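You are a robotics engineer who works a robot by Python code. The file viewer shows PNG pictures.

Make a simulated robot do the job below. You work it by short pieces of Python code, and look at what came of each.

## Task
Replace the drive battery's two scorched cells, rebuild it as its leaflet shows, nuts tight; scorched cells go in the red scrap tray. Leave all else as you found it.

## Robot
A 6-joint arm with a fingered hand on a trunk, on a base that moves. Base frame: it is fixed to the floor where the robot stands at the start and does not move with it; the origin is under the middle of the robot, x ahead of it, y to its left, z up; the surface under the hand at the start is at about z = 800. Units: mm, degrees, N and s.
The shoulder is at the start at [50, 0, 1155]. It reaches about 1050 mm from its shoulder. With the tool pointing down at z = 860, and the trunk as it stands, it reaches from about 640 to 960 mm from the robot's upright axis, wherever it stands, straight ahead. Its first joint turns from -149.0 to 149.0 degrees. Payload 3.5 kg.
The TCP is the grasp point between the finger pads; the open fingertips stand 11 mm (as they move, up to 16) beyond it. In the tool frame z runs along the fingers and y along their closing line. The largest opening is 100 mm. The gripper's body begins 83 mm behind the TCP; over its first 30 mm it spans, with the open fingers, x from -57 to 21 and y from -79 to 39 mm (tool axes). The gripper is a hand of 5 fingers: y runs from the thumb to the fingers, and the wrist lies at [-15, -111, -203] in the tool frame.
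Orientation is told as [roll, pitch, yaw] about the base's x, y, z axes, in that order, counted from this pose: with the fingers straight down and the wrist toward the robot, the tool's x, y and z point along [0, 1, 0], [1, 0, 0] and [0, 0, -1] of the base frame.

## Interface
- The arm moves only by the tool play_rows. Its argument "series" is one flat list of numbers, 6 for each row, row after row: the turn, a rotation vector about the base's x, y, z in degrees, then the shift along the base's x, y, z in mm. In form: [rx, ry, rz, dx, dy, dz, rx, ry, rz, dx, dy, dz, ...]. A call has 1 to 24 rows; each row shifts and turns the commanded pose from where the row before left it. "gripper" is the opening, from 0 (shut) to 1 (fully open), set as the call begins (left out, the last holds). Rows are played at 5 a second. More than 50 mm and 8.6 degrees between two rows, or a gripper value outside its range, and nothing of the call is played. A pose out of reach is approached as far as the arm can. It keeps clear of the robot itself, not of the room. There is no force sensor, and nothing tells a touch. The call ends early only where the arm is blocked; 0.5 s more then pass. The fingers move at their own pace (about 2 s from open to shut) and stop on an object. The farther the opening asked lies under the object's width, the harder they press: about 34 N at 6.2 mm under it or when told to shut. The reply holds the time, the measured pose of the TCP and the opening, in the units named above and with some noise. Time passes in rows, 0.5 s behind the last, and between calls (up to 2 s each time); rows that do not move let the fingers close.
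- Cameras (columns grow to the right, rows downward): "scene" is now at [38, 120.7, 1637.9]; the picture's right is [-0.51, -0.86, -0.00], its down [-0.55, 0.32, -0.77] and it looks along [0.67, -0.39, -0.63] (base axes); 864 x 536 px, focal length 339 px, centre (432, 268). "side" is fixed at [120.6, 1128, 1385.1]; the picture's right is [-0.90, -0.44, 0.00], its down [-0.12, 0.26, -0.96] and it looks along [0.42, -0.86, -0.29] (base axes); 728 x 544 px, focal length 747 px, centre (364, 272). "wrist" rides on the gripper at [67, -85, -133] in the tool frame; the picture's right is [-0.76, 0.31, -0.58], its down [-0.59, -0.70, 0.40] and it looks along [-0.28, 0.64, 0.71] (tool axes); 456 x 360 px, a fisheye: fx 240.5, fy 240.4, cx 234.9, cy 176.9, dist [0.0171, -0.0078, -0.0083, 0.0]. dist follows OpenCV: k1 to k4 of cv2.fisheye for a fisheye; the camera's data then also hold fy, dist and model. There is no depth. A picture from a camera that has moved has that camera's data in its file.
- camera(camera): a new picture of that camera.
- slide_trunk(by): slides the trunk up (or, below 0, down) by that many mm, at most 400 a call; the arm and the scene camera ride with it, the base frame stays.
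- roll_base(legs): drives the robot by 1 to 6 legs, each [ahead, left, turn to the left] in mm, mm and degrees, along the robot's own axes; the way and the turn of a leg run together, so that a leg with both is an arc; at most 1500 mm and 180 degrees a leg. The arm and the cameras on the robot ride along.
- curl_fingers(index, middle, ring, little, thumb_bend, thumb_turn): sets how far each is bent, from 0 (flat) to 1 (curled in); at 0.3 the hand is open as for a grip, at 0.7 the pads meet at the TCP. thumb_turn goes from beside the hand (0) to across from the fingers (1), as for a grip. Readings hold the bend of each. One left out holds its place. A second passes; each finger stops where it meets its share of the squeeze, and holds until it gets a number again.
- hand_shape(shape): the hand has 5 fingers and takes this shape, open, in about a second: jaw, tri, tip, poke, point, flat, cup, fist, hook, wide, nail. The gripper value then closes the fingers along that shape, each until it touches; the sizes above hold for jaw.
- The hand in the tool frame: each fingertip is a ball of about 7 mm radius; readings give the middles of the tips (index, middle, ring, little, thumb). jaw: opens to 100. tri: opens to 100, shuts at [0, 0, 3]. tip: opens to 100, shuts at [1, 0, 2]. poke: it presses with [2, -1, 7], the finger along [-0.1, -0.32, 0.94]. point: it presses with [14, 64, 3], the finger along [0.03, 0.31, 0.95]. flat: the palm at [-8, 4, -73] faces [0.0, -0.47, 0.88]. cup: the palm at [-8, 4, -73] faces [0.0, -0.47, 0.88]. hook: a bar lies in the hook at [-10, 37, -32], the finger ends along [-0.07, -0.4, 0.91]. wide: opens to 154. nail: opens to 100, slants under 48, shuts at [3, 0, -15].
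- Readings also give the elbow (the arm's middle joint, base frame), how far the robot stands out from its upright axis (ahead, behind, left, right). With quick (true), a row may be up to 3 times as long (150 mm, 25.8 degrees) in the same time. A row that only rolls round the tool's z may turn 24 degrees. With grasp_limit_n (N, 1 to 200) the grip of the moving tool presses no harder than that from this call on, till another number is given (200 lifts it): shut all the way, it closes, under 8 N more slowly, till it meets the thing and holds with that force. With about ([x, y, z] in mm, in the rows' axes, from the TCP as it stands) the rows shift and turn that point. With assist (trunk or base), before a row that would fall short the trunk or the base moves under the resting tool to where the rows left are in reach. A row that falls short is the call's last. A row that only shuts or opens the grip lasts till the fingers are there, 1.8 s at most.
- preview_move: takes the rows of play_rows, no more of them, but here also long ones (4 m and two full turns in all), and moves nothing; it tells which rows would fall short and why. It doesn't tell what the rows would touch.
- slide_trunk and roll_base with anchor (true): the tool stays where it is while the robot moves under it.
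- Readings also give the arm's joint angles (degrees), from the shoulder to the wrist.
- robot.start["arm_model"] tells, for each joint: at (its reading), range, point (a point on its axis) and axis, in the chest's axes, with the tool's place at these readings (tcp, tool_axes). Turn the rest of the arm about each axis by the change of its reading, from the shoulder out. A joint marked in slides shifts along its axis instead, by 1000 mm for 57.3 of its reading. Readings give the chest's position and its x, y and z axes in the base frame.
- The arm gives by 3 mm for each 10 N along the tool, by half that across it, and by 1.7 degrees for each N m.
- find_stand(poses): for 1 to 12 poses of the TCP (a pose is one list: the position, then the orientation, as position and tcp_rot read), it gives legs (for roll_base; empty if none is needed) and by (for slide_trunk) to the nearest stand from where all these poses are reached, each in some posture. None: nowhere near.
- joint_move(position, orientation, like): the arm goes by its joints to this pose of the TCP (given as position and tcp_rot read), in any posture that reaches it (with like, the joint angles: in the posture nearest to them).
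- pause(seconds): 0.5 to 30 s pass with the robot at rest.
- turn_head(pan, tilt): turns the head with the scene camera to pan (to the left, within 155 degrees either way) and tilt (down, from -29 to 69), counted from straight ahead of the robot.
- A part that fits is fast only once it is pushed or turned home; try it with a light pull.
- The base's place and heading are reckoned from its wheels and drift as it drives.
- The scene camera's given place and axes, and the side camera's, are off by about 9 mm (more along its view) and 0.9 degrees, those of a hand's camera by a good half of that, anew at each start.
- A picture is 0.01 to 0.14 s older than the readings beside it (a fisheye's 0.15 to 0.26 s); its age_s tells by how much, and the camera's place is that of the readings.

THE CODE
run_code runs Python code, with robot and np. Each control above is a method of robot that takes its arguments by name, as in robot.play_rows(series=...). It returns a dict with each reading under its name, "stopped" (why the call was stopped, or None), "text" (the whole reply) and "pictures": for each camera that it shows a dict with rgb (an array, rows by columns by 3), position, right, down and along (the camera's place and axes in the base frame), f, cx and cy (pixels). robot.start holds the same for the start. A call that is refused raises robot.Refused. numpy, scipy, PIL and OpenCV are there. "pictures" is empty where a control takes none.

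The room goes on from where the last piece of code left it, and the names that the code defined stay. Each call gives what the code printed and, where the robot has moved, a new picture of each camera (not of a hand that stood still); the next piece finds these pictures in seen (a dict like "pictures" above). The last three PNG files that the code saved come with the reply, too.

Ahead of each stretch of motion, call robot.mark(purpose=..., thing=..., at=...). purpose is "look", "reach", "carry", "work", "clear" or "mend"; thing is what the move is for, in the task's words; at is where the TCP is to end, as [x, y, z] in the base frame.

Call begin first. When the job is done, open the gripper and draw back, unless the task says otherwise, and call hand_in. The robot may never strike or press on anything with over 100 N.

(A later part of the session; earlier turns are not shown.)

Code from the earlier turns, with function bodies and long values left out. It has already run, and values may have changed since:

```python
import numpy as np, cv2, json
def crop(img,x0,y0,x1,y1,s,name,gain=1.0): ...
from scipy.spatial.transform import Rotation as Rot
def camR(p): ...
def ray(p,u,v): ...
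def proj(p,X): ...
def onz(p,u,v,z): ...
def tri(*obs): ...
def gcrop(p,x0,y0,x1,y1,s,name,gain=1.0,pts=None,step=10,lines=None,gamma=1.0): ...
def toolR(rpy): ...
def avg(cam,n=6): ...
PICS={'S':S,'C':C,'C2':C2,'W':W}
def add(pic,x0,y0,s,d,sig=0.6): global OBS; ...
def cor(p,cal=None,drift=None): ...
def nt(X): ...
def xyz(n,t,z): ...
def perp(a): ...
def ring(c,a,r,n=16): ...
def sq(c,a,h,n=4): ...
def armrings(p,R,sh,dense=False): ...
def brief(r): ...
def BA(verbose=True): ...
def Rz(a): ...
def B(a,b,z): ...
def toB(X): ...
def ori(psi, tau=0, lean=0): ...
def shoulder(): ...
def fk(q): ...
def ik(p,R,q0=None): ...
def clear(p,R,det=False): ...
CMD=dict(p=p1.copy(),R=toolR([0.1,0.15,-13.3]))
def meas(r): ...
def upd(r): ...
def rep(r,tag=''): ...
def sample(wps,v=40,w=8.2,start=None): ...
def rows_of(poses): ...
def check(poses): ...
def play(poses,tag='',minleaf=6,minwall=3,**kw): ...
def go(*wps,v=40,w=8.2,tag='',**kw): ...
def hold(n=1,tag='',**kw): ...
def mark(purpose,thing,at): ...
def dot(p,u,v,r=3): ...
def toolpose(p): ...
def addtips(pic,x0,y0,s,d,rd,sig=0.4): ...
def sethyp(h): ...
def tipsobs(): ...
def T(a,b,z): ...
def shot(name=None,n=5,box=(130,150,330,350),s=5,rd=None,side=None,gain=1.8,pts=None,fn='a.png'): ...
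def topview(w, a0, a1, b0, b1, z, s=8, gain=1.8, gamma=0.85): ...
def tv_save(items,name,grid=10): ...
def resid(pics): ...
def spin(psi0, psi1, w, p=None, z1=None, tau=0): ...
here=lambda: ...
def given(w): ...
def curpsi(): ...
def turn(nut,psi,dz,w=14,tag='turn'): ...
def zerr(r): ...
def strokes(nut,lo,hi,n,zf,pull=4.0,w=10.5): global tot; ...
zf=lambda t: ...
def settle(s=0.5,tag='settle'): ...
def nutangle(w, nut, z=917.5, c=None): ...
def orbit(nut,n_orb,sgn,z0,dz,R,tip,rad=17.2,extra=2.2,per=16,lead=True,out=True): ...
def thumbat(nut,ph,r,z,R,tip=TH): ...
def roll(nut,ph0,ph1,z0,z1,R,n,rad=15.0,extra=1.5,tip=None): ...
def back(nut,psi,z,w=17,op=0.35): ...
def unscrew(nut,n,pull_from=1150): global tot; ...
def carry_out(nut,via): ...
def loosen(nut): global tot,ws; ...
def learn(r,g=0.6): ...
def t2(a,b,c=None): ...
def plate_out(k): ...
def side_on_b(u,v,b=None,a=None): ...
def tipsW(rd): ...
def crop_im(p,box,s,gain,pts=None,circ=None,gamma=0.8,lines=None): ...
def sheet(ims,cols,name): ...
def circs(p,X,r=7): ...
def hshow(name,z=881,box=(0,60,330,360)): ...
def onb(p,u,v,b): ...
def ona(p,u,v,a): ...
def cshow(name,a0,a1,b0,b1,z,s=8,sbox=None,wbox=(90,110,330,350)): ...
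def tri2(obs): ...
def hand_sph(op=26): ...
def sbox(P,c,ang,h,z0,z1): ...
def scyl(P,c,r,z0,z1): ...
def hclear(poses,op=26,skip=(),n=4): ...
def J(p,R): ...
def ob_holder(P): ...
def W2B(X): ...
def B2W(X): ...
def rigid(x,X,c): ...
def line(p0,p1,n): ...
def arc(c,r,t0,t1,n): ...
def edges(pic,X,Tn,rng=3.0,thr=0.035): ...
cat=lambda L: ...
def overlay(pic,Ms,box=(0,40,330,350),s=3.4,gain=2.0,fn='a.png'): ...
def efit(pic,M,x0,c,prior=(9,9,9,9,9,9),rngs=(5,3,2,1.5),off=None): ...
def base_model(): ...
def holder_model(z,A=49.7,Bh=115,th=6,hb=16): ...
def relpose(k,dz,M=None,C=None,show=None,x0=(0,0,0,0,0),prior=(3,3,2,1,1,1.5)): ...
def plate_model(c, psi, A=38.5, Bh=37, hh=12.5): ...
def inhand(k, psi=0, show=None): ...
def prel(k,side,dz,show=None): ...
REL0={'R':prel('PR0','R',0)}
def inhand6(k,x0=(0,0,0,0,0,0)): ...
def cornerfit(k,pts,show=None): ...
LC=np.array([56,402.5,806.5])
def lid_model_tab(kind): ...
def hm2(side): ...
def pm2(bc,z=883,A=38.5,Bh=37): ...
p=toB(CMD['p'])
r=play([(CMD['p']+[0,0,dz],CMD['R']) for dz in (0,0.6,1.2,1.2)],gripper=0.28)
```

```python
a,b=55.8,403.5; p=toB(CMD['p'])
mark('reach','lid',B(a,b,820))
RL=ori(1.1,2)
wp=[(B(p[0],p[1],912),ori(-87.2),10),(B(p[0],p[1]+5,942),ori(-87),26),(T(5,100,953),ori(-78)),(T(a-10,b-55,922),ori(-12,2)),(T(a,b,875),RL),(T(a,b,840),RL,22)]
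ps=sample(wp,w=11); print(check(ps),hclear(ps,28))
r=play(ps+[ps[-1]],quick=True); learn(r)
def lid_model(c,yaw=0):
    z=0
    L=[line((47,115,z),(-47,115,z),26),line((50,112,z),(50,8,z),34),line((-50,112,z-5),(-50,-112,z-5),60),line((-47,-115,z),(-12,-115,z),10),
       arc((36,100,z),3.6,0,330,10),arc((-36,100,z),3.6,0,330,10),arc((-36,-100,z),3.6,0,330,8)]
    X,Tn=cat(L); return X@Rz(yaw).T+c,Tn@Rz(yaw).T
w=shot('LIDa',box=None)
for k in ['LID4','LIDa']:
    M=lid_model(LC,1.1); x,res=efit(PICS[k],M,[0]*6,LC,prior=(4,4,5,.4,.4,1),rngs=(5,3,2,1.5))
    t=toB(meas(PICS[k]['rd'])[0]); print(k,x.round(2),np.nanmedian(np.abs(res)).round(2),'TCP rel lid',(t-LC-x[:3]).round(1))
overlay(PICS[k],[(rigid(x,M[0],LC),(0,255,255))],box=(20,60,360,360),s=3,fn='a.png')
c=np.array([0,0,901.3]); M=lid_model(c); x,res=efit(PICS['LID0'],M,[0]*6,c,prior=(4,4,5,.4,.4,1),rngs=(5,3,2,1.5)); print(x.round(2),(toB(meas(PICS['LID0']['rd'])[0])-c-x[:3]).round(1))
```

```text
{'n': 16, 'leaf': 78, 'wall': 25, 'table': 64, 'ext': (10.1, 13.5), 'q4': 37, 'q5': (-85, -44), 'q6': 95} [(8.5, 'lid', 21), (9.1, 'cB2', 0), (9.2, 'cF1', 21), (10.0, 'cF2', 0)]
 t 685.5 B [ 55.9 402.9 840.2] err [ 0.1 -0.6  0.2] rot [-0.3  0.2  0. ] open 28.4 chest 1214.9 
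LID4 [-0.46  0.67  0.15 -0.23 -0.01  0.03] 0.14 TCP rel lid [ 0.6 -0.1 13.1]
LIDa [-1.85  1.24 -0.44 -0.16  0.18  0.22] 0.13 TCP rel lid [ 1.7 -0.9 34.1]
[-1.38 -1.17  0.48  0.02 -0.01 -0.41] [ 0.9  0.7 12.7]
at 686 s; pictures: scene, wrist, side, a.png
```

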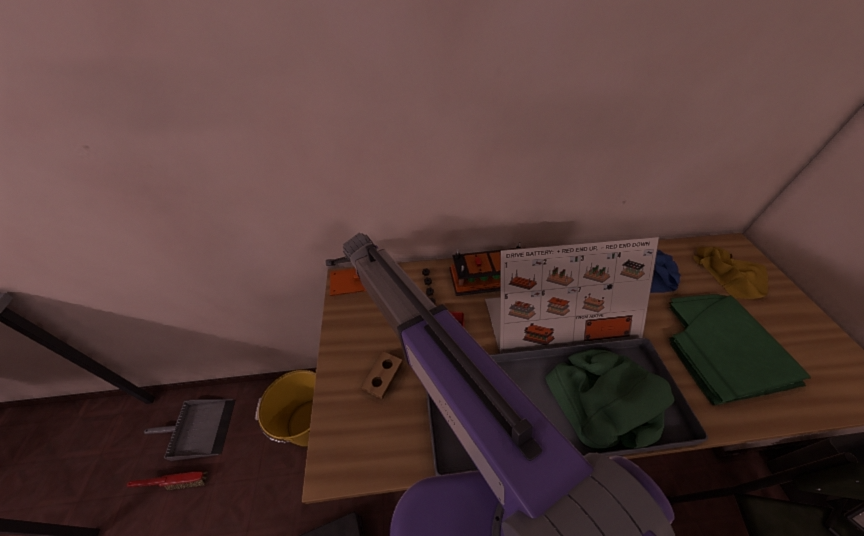

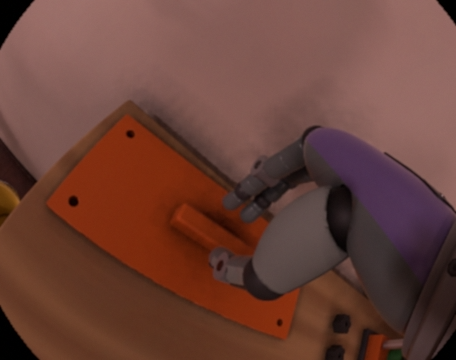

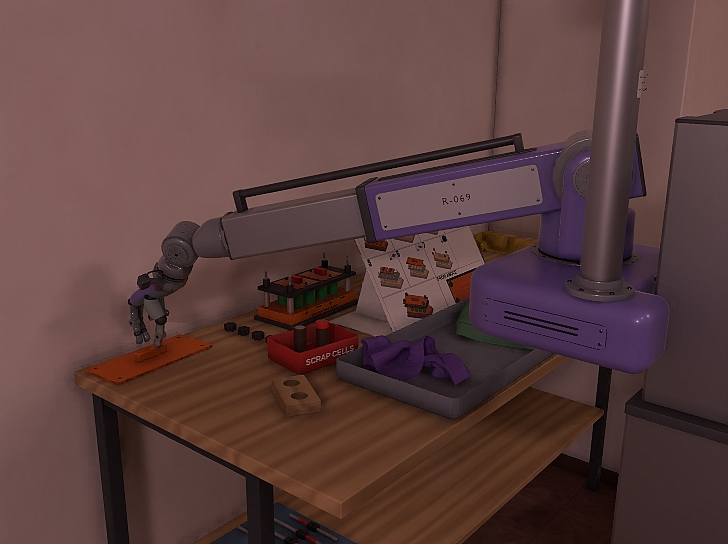

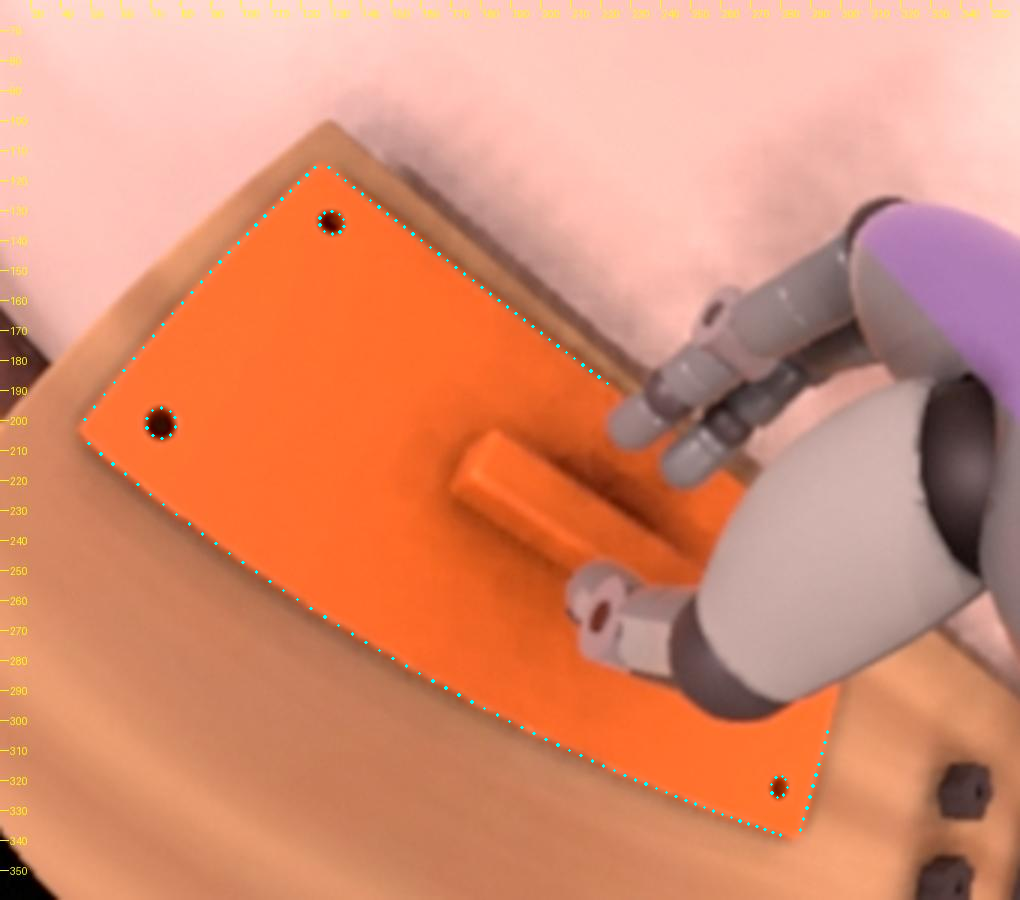

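```python
def lidrel(k,c=None,yaw=0,prior=(4,4,5,3,3,2),x0=None):
    c=LC if c is None else c
    M=lid_model(c,yaw); x,res=efit(PICS[k],M,[0]*6 if x0 is None else x0,c,prior=prior,rngs=(6,4,2,1.5))
    t=toB(meas(PICS[k]['rd'])[0]); print(k,x.round(2),np.nanmedian(np.abs(res)).round(2),'TCP rel lid',(t-c-x[:3]).round(1)); return x,M
p=toB(CMD['p'])
r=go((B(p[0]-1.2,p[1]+1.3,p[2]-14),ori(1.3,2),8),(B(p[0]-1.2,p[1]+1.3,p[2]-20.5),ori(1.3,2),4))
w=shot('LIDb',box=None); x,M=lidrel('LIDb',yaw=1.1)
t=toB(meas(r)[0])-LC-x[:3]
if 12.6<t[2]<15.2:
    r=hold(1,gripper=0.0,grasp_limit_n=14); print(r['fingertips'])
    w=shot('LIDc',box=None); x,M=lidrel('LIDc',yaw=1.1)
    mark('carry','lid',B(0,0,914.8))
    p=CMD['p']; R=CMD['R']
    r=play([(p+[0,0,dz],R) for dz in (0.6,1.3,2.2,4,7,11,15)]); print(r['fingertips'])
    w=shot('LIDd',box=None); x,M=lidrel('LIDd',yaw=1.1,x0=[x[0],x[1],14,0,0,0])
    overlay(PICS['LIDd'],[(rigid(x,M[0],LC),(0,255,255))],box=(20,60,360,360),s=3,fn='a.png')
```

```text
t 686.8 B [ 55.  403.8 820.7] err [ 0.3 -0.6  1.1] rot [-0.3  0.2 -0.2] open 28.4 chest 1214.9 
LIDb [-1.55  1.22 -2.39 -0.25  0.17  0.25] 0.12 TCP rel lid [ 0.5  0.1 16.6]
at 687 s; pictures: scene, wrist, side
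```

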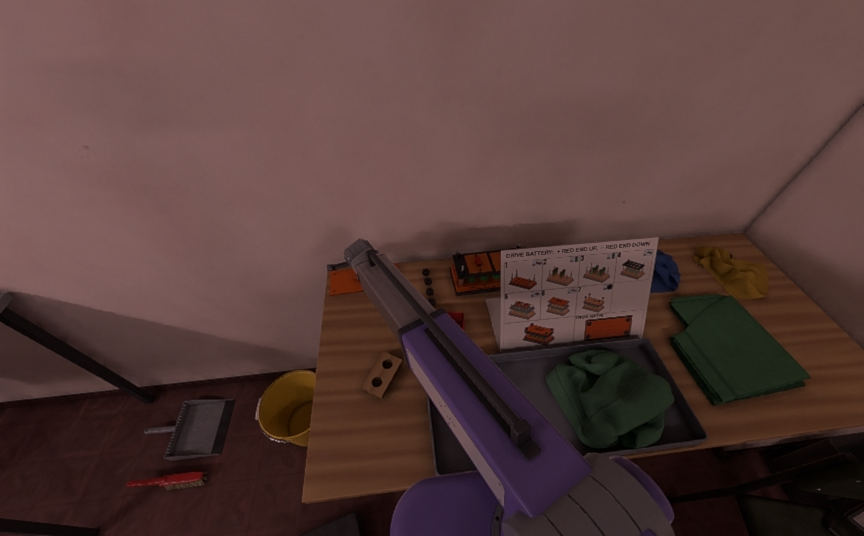

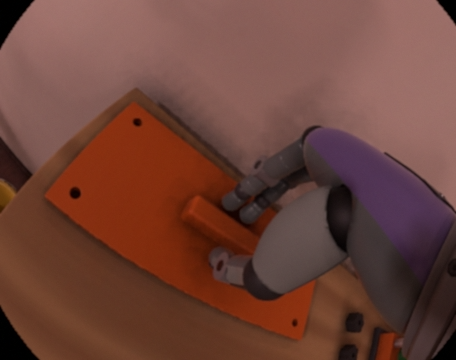

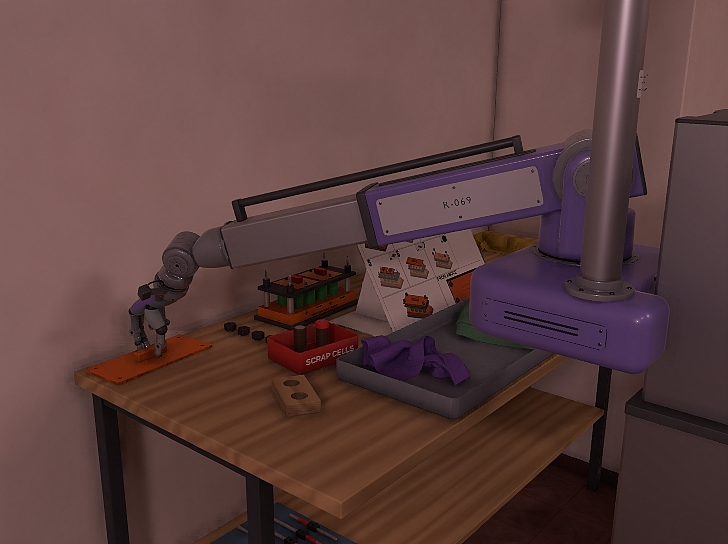

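```python
p=CMD['p']; R=CMD['R']
r=play([(p+[0,0,-1.8],R),(p+[0,0,-3.0],R)])
w=shot('LIDb2',box=None); x,M=lidrel('LIDb2',yaw=1.1)
t=toB(meas(r)[0])-LC-x[:3]
if 12.4<t[2]<15.2:
    r=hold(1,gripper=0.0,grasp_limit_n=14); print(r['fingertips'])
    w=shot('LIDc',box=None); x,M=lidrel('LIDc',yaw=1.1)
    mark('carry','lid',B(0,0,914.8))
    p=CMD['p']; R=CMD['R']
    r=play([(p+[0,0,dz],R) for dz in (0.8,1.8,3,5,8,12,17)]); print(r['fingertips'])
    w=shot('LIDd',box=None); x,M=lidrel('LIDd',yaw=1.1,x0=[x[0],x[1],14,0,0,0])
    overlay(PICS['LIDd'],[(rigid(x,M[0],LC),(0,255,255))],box=(20,60,360,360),s=3,fn='a.png')
```

```text
t 687.4 B [ 55.2 403.8 818. ] err [ 0.5 -0.6  1.4] rot [-0.3  0.2 -0.2] open 28.4 chest 1214.9 
LIDb2 [-1.6   1.34 -3.29 -0.27  0.17  0.22] 0.13 TCP rel lid [ 0.8  0.  14.8]
 t 688.9 B [ 55.6 403.9 817.7] err [ 0.9 -0.5  1.1] rot [-0.3 -0.  -0.4] open 12.3 chest 1214.9 
[[9.4, 13.0, 2.8], [-9.0, 12.8, 4.5], [-23.6, -18.1, -46.4], [-31.9, -16.8, -54.8], [-0.1, -12.6, 3.3]]
LIDc [-0.17  1.65 -1.29 -0.32  0.03 -0.27] 0.12 TCP rel lid [-0.3 -0.2 12.5]
 t 690.8 B [ 55.8 404.2 833.5] err [ 1.2 -0.2 -0.1] rot [-0.3 -0.  -0.3] open 12.9 chest 1214.9 
[[9.4, 13.0, 2.8], [-8.8, 13.0, 3.9], [-23.4, -19.7, -53.7], [-31.5, -16.6, -62.1], [-0.1, -12.6, 3.3]]
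LIDd [-0.51  1.96 14.7  -0.18 -0.11  0.01] 0.11 TCP rel lid [ 0.3 -0.3 12.3]
at 691 s; pictures: scene, wrist, side, a.png
```

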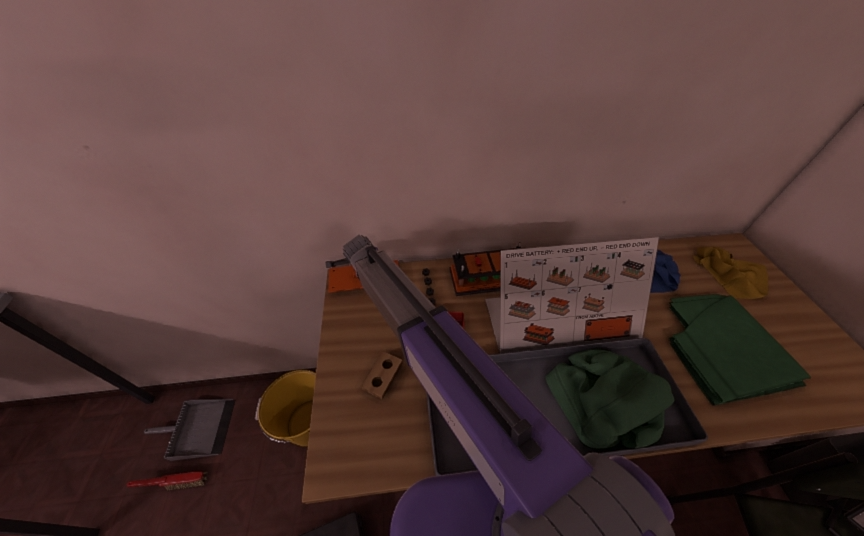

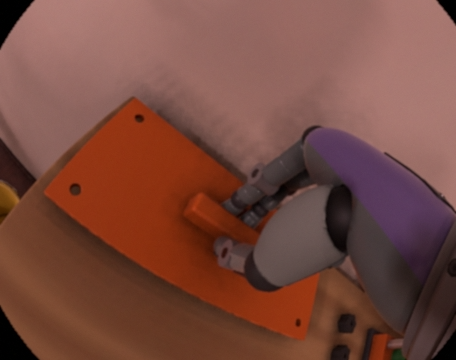

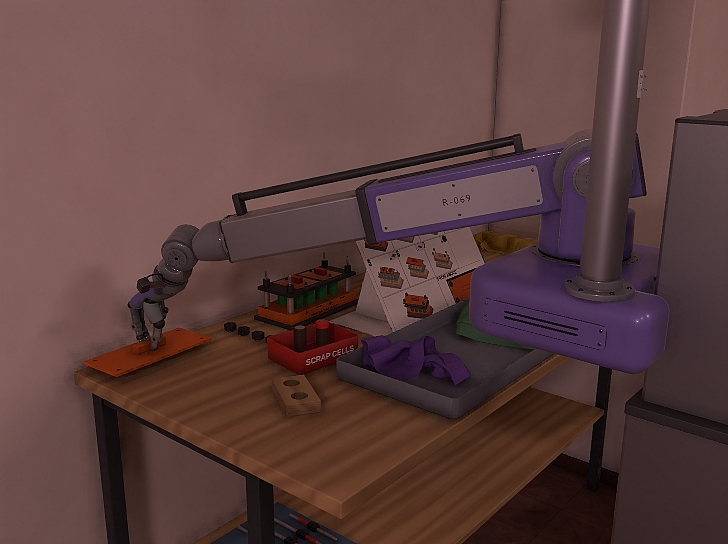

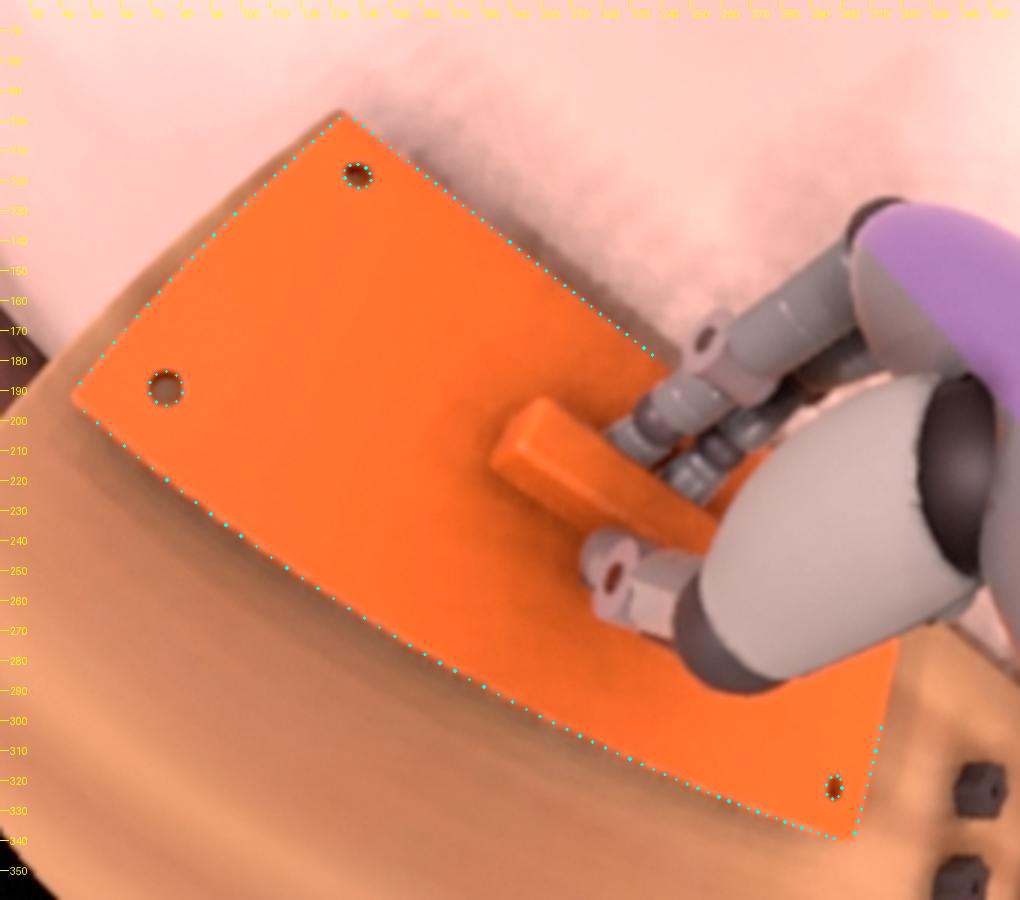

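```python
p=toB(CMD['p']); RL=ori(0.0,2)
wp=[(B(p[0]-2,p[1],860),ori(1.3,2),16),(B(44,370,915),ori(1,2),32),(B(22,280,955),ori(0.5,2)),(B(3,60,958),RL),(B(0.3,6,955),RL,26),(B(0.3,-0.5,947),RL,10),(B(0.3,-0.5,939),RL,6)]
ps=sample(wp,v=38); print(check(ps))
r=play(ps+[ps[-1]]); print(r['fingertips'])
w=shot('LIDe',box=None)
CL=np.array([0,0,901.3]); LM=lid_model(CL)
def base_model2():
    L=[line((-50,112,809),(-50,-85,809),50),line((-56.3,116,801),(-56.3,-100,801),50),line((-49.7,110,874),(-49.7,-105,874),50)]
    return cat(L)
sheet([crop_im(PICS[k],(20,80,340,360),2.8,1.8) for k in ['LID2','LIDe']],2,'a.png')
```

```text
{'n': 18, 'leaf': 29, 'wall': 27, 'table': 65, 'ext': (6.8, 13.4), 'q4': 17, 'q5': (-51, -45), 'q6': 30}
 t 694.7 B [  1.3  -0.6 940.5] err [ 1.  -0.1  1.5] rot [0.  0.  0.1] open 12.9 chest 1213.5 
[[9.3, 11.6, 3.1], [-8.8, 13.0, 3.9], [-23.4, -19.7, -53.7], [-31.5, -16.6, -62.1], [-0.1, -12.6, 3.3]]
at 695 s; pictures: scene, wrist, side, a.png
```

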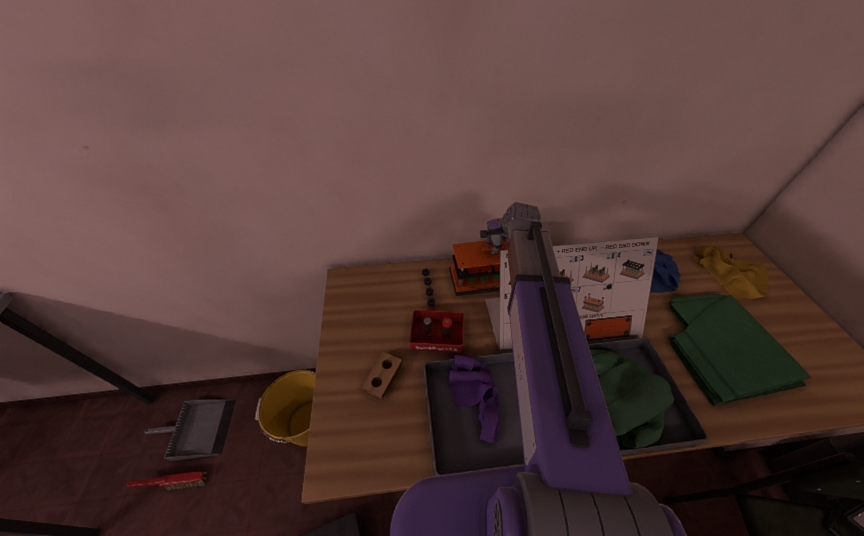

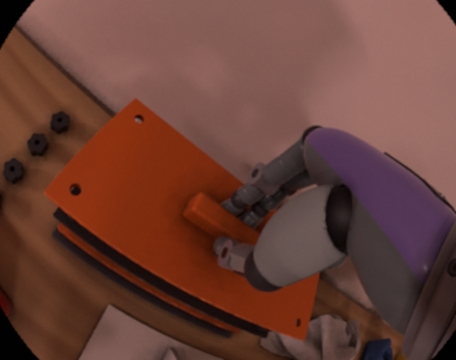

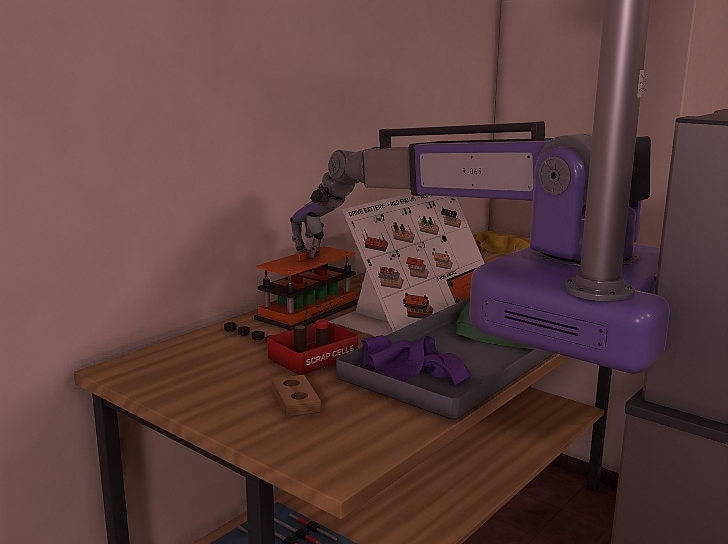

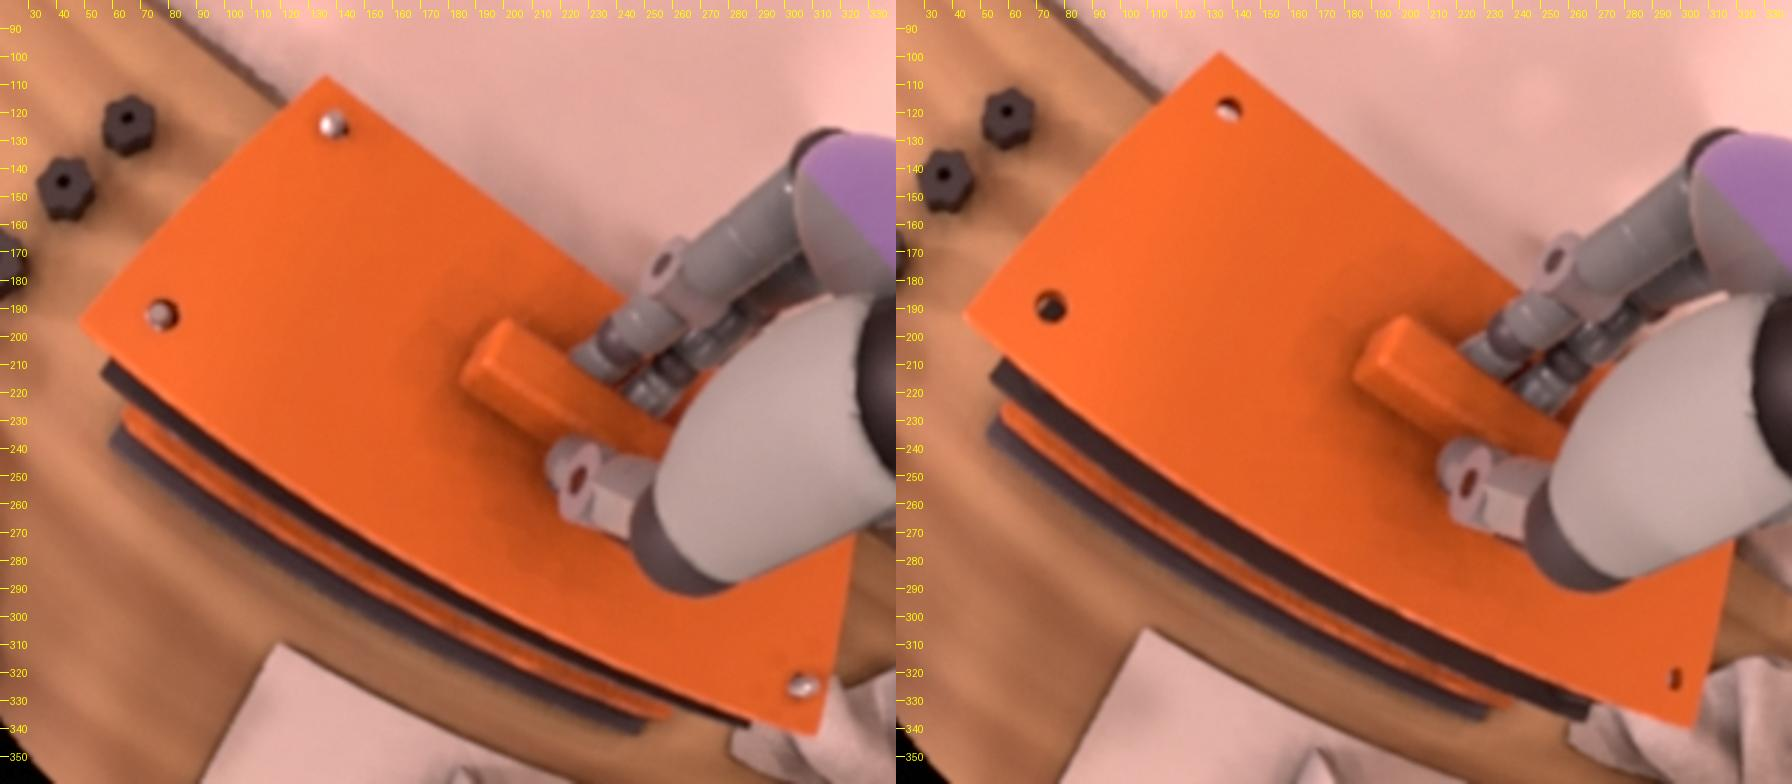

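```python
def base_model2():
    L=[line((-50,112,809),(-50,-108,809),40),line((-56.3,116,801),(-56.3,-114,801),40),line((-49.7,110,874),(-49.7,-108,874),40),
       line((-48,115,880),(-44,115,880),4),line((-48,115,833),(-43,115,833),4),line((-54,120,809),(-49,120,809),4),
       line((-49.5,-115,880),(-46.5,-115,880),4),line((-55,-120,809),(-52,-120,809),3),line((-50,-115,812),(-50,-115,826),4)]
    return cat(L)
BM2=base_model2()
def lrel(k,dz,show=None,tilt=0):
    xb,rb=efit(PICS[k],BM2,[0]*6,CL,prior=(2,2,2,.25,.25,.4),rngs=(3,2,1.5,1.5))
    xl,rl=efit(PICS[k],LM,[0,0,dz,tilt,0,0],CL,prior=(4,4,5,3,3,2),rngs=(6,4,2,1.5))
    P=np.array([[36,100,896.3],[-36,100,896.3],[36,-100,896.3],[-36,-100,896.3]]); Q=rigid(xl,P,CL)
    Rb=Rot.from_rotvec(np.radians(xb[3:])).as_matrix(); Q=(Q-CL-xb[:3])@Rb+CL; D=Q-P
    print(k,'lid',xl.round(1),np.nanmedian(np.abs(rl)).round(2),'base',xb.round(1),np.nanmedian(np.abs(rb)).round(2))
    print('    rel: mean',D.mean(0).round(2),'rot',(xl[3:]-xb[3:]).round(2),'left',D[:2].mean(0).round(2),'right',D[2:].mean(0).round(2))
    if show: overlay(PICS[k],[(rigid(xl,LM[0],CL),(0,255,255)),(rigid(xb,BM2[0],CL),(255,255,0))],box=(30,85,330,350),s=4,fn=show)
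    return D
lrel('LID0',0); lrel('LID1',7,tilt=-3); lrel('LID2',10,'b.png'); D=lrel('LIDe',27,'a.png')
```

```text
LID0 lid [-1.4 -1.2  0.5  0.  -0.  -0.4] 0.09 base [-0.4 -1.2 -1.  -0.   0.8 -0. ] 0.3
    rel: mean [-0.95  0.07  1.5 ] rot [ 0.06 -0.76 -0.37] left [-0.3   0.07  1.62] right [-1.6   0.07  1.38]
LID1 lid [ 0.3 -1.   7.7 -2.7  2.  -0.4] 0.08 base [ 0.8 -0.6 -0.2 -0.   0.8 -0.2] 0.25
    rel: mean [-0.71 -0.69  7.84] rot [-2.66  1.16 -0.22] left [-0.35 -0.8   3.2 ] right [-1.08 -0.58 12.48]
LID2 lid [-0.6 -1.9  9.3  1.3  2.4 -0.4] 0.09 base [ 0.1 -1.4 -2.  -0.1  0.8  0. ] 0.25
    rel: mean [-1.04 -0.46 11.33] rot [ 1.36  1.63 -0.43] left [-0.27 -0.49 13.69] right [-1.81 -0.43  8.97]
LIDe lid [ 0.5 -0.8 26.7  0.2  0.3  0.2] 0.09 base [-0.5 -2.4 -1.4  0.1  0.6 -0.2] 0.18
    rel: mean [ 0.79  1.74 28.13] rot [ 0.13 -0.26  0.38] left [ 0.11  1.73 28.34] right [ 1.46  1.74 27.91]
at 695 s; pictures: b.png, a.png
```

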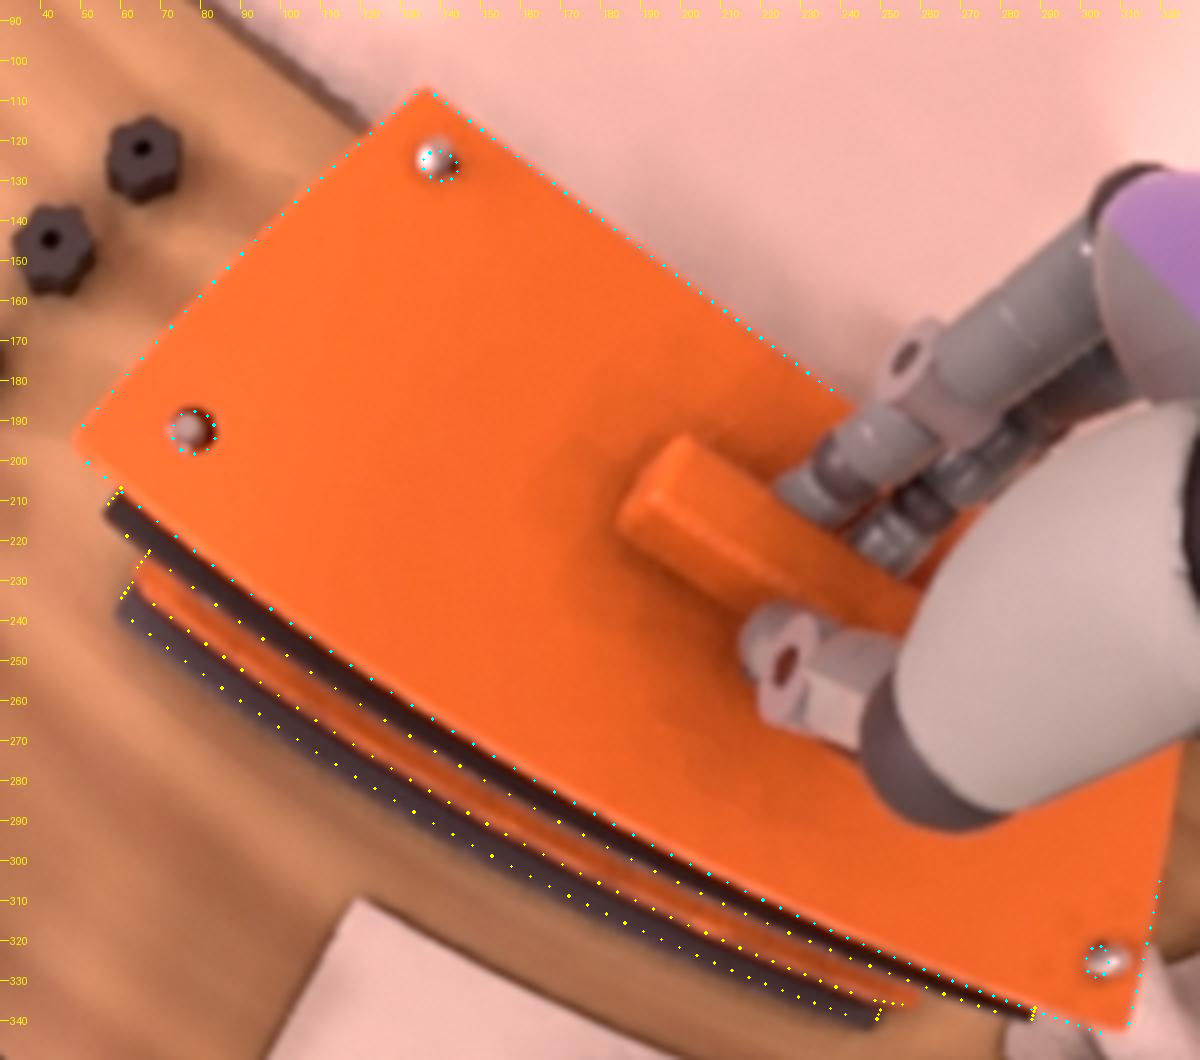

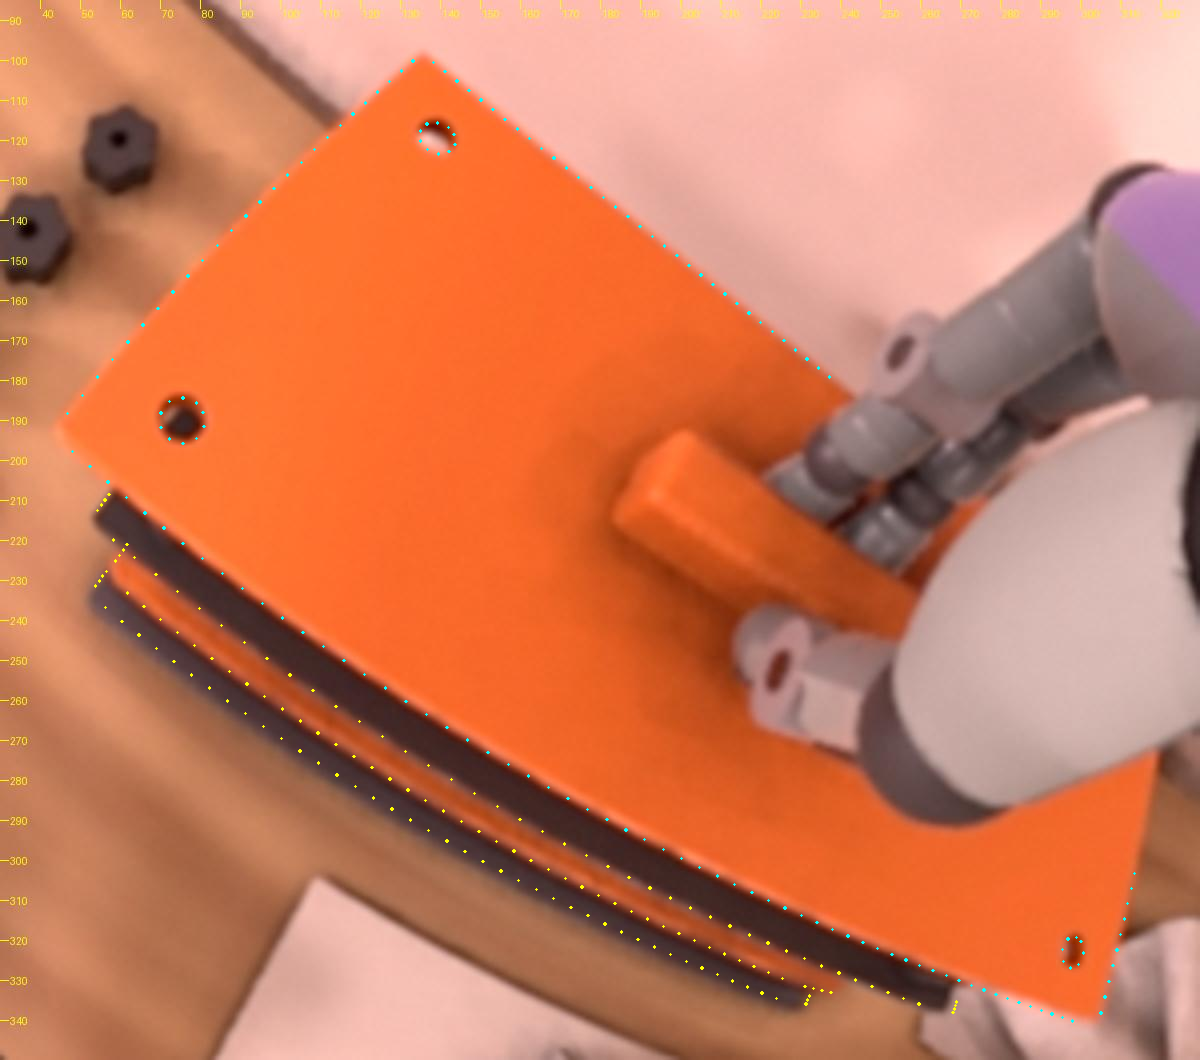

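```python
p=toB(CMD['p'])
r=go((B(p[0]-1.7,p[1]-1.9,p[2]-3.2),ori(-0.7,2),1.5))
w=shot('LIDf',box=None); D=lrel('LIDf',23,'a.png')
sheet([crop_im(PICS['LIDf'],b_,14,2.0) for b_ in [(122,104,154,136),(59,174,91,206),(282,306,314,338)]],3,'b.png')
```

```text
t 696.0 B [ -0.9  -1.6 936.9] err [0.5 0.8 1.1] rot [ 0.1 -0.   0.3] open 12.9 chest 1213.5 
LIDf lid [-1.7 -1.7 23.1  0.3  0.3 -0.4] 0.1 base [-0.5 -0.8 -1.8  0.1  0.6 -0.3] 0.23
    rel: mean [-1.41 -0.86 24.93] rot [ 0.19 -0.34 -0.08] left [-1.28 -0.86 25.27] right [-1.55 -0.86 24.6 ]
at 696 s; pictures: scene, wrist, side, a.png, b.png
```

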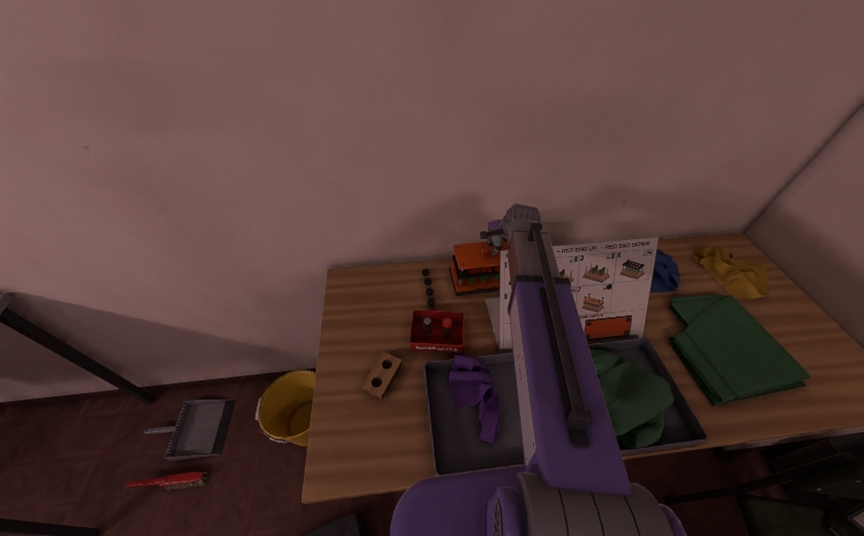

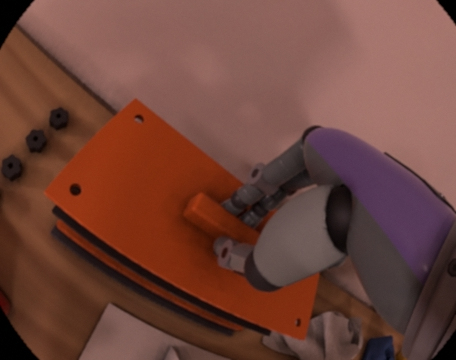

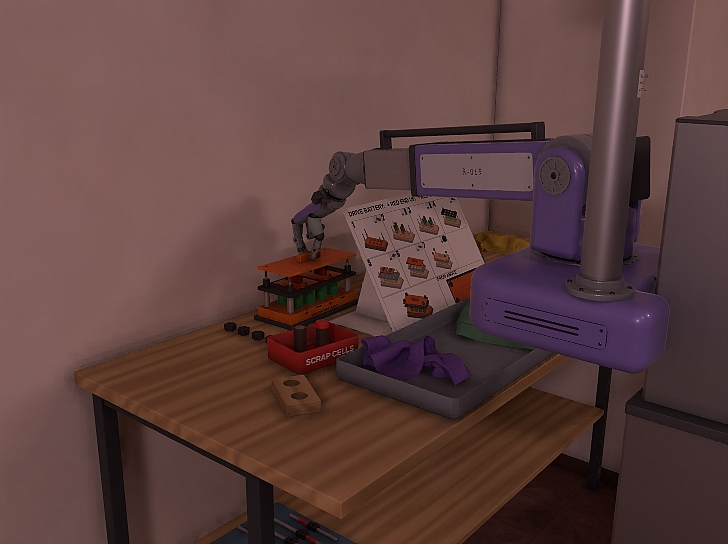

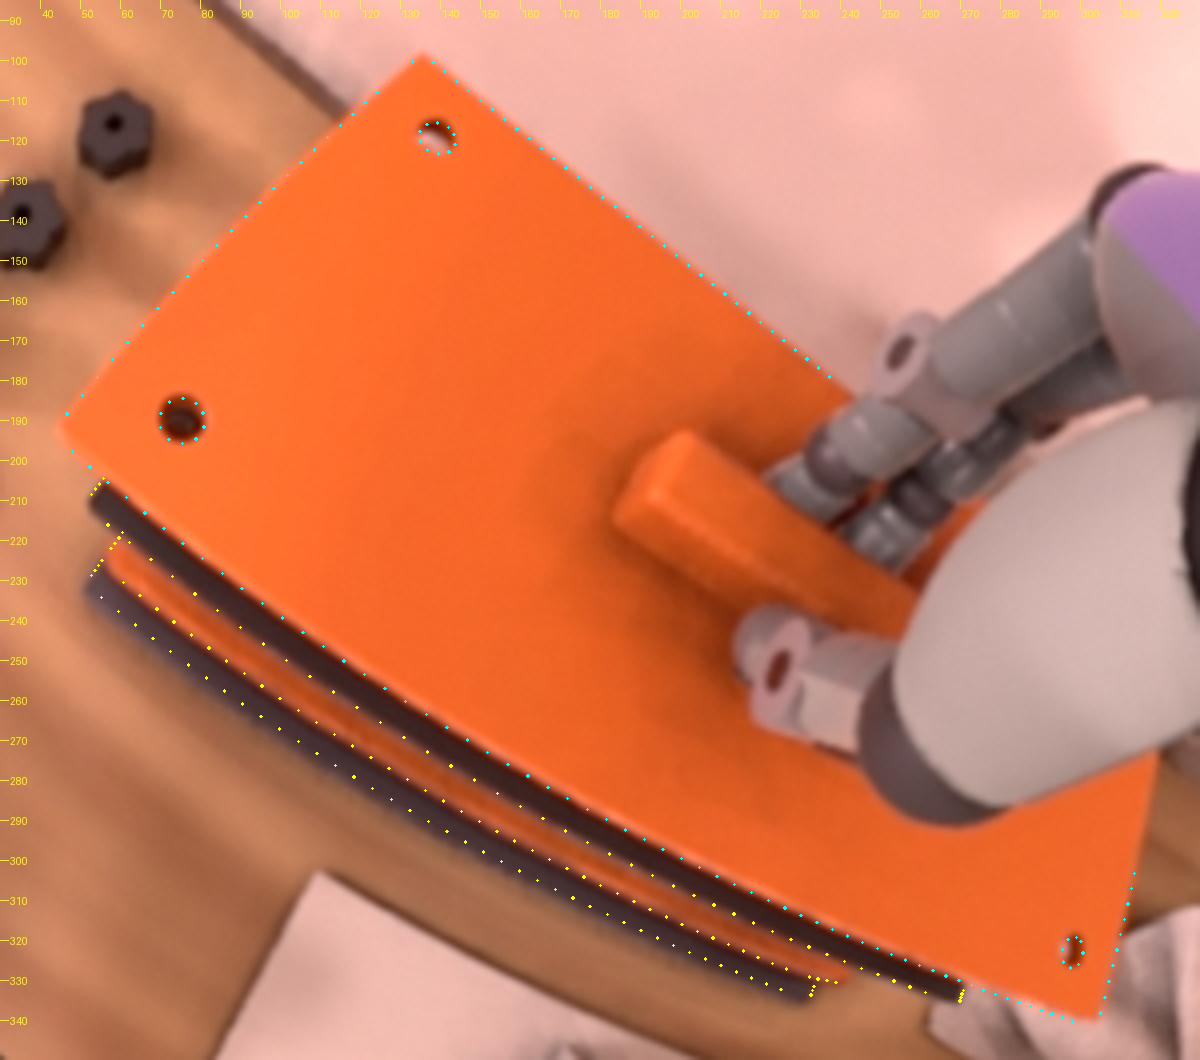

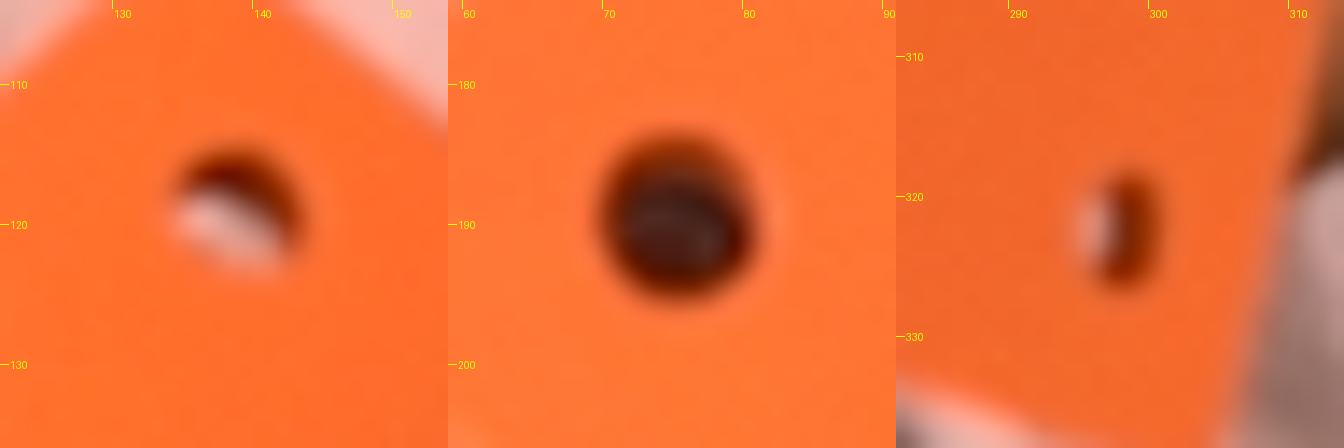

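```python
p=toB(CMD['p'])
r=go((B(p[0]+0.3,p[1]+0.3,p[2]-1.2),ori(-0.95,2),1.0),(B(p[0]+0.3,p[1]+0.3,p[2]-8),ori(-0.95,2),1.5))
w=shot('LIDg',box=None); D=lrel('LIDg',15,'a.png')
sheet([crop_im(PICS['LIDg'],b_,14,2.0) for b_ in [(122,104,154,136),(59,174,91,206),(282,306,314,338)]],3,'b.png')
```

```text
t 697.4 B [  1.2  -2.6 934.4] err [ 2.3 -0.5  6.6] rot [-0.2 -0.3  0.1] open 13.4 chest 1215.0 
LIDg lid [ 0.5 -2.7 21.2 -0.3 -0.3 -1.9] 0.11 base [ 1.5 -1.8 -2.1  0.1  0.5 -0.2] 0.18
    rel: mean [-1.12 -0.93 23.31] rot [-0.4  -0.85 -1.76] left [ 1.96 -0.98 22.66] right [-4.2  -0.88 23.96]
at 697 s; pictures: scene, wrist, side, a.png, b.png
```

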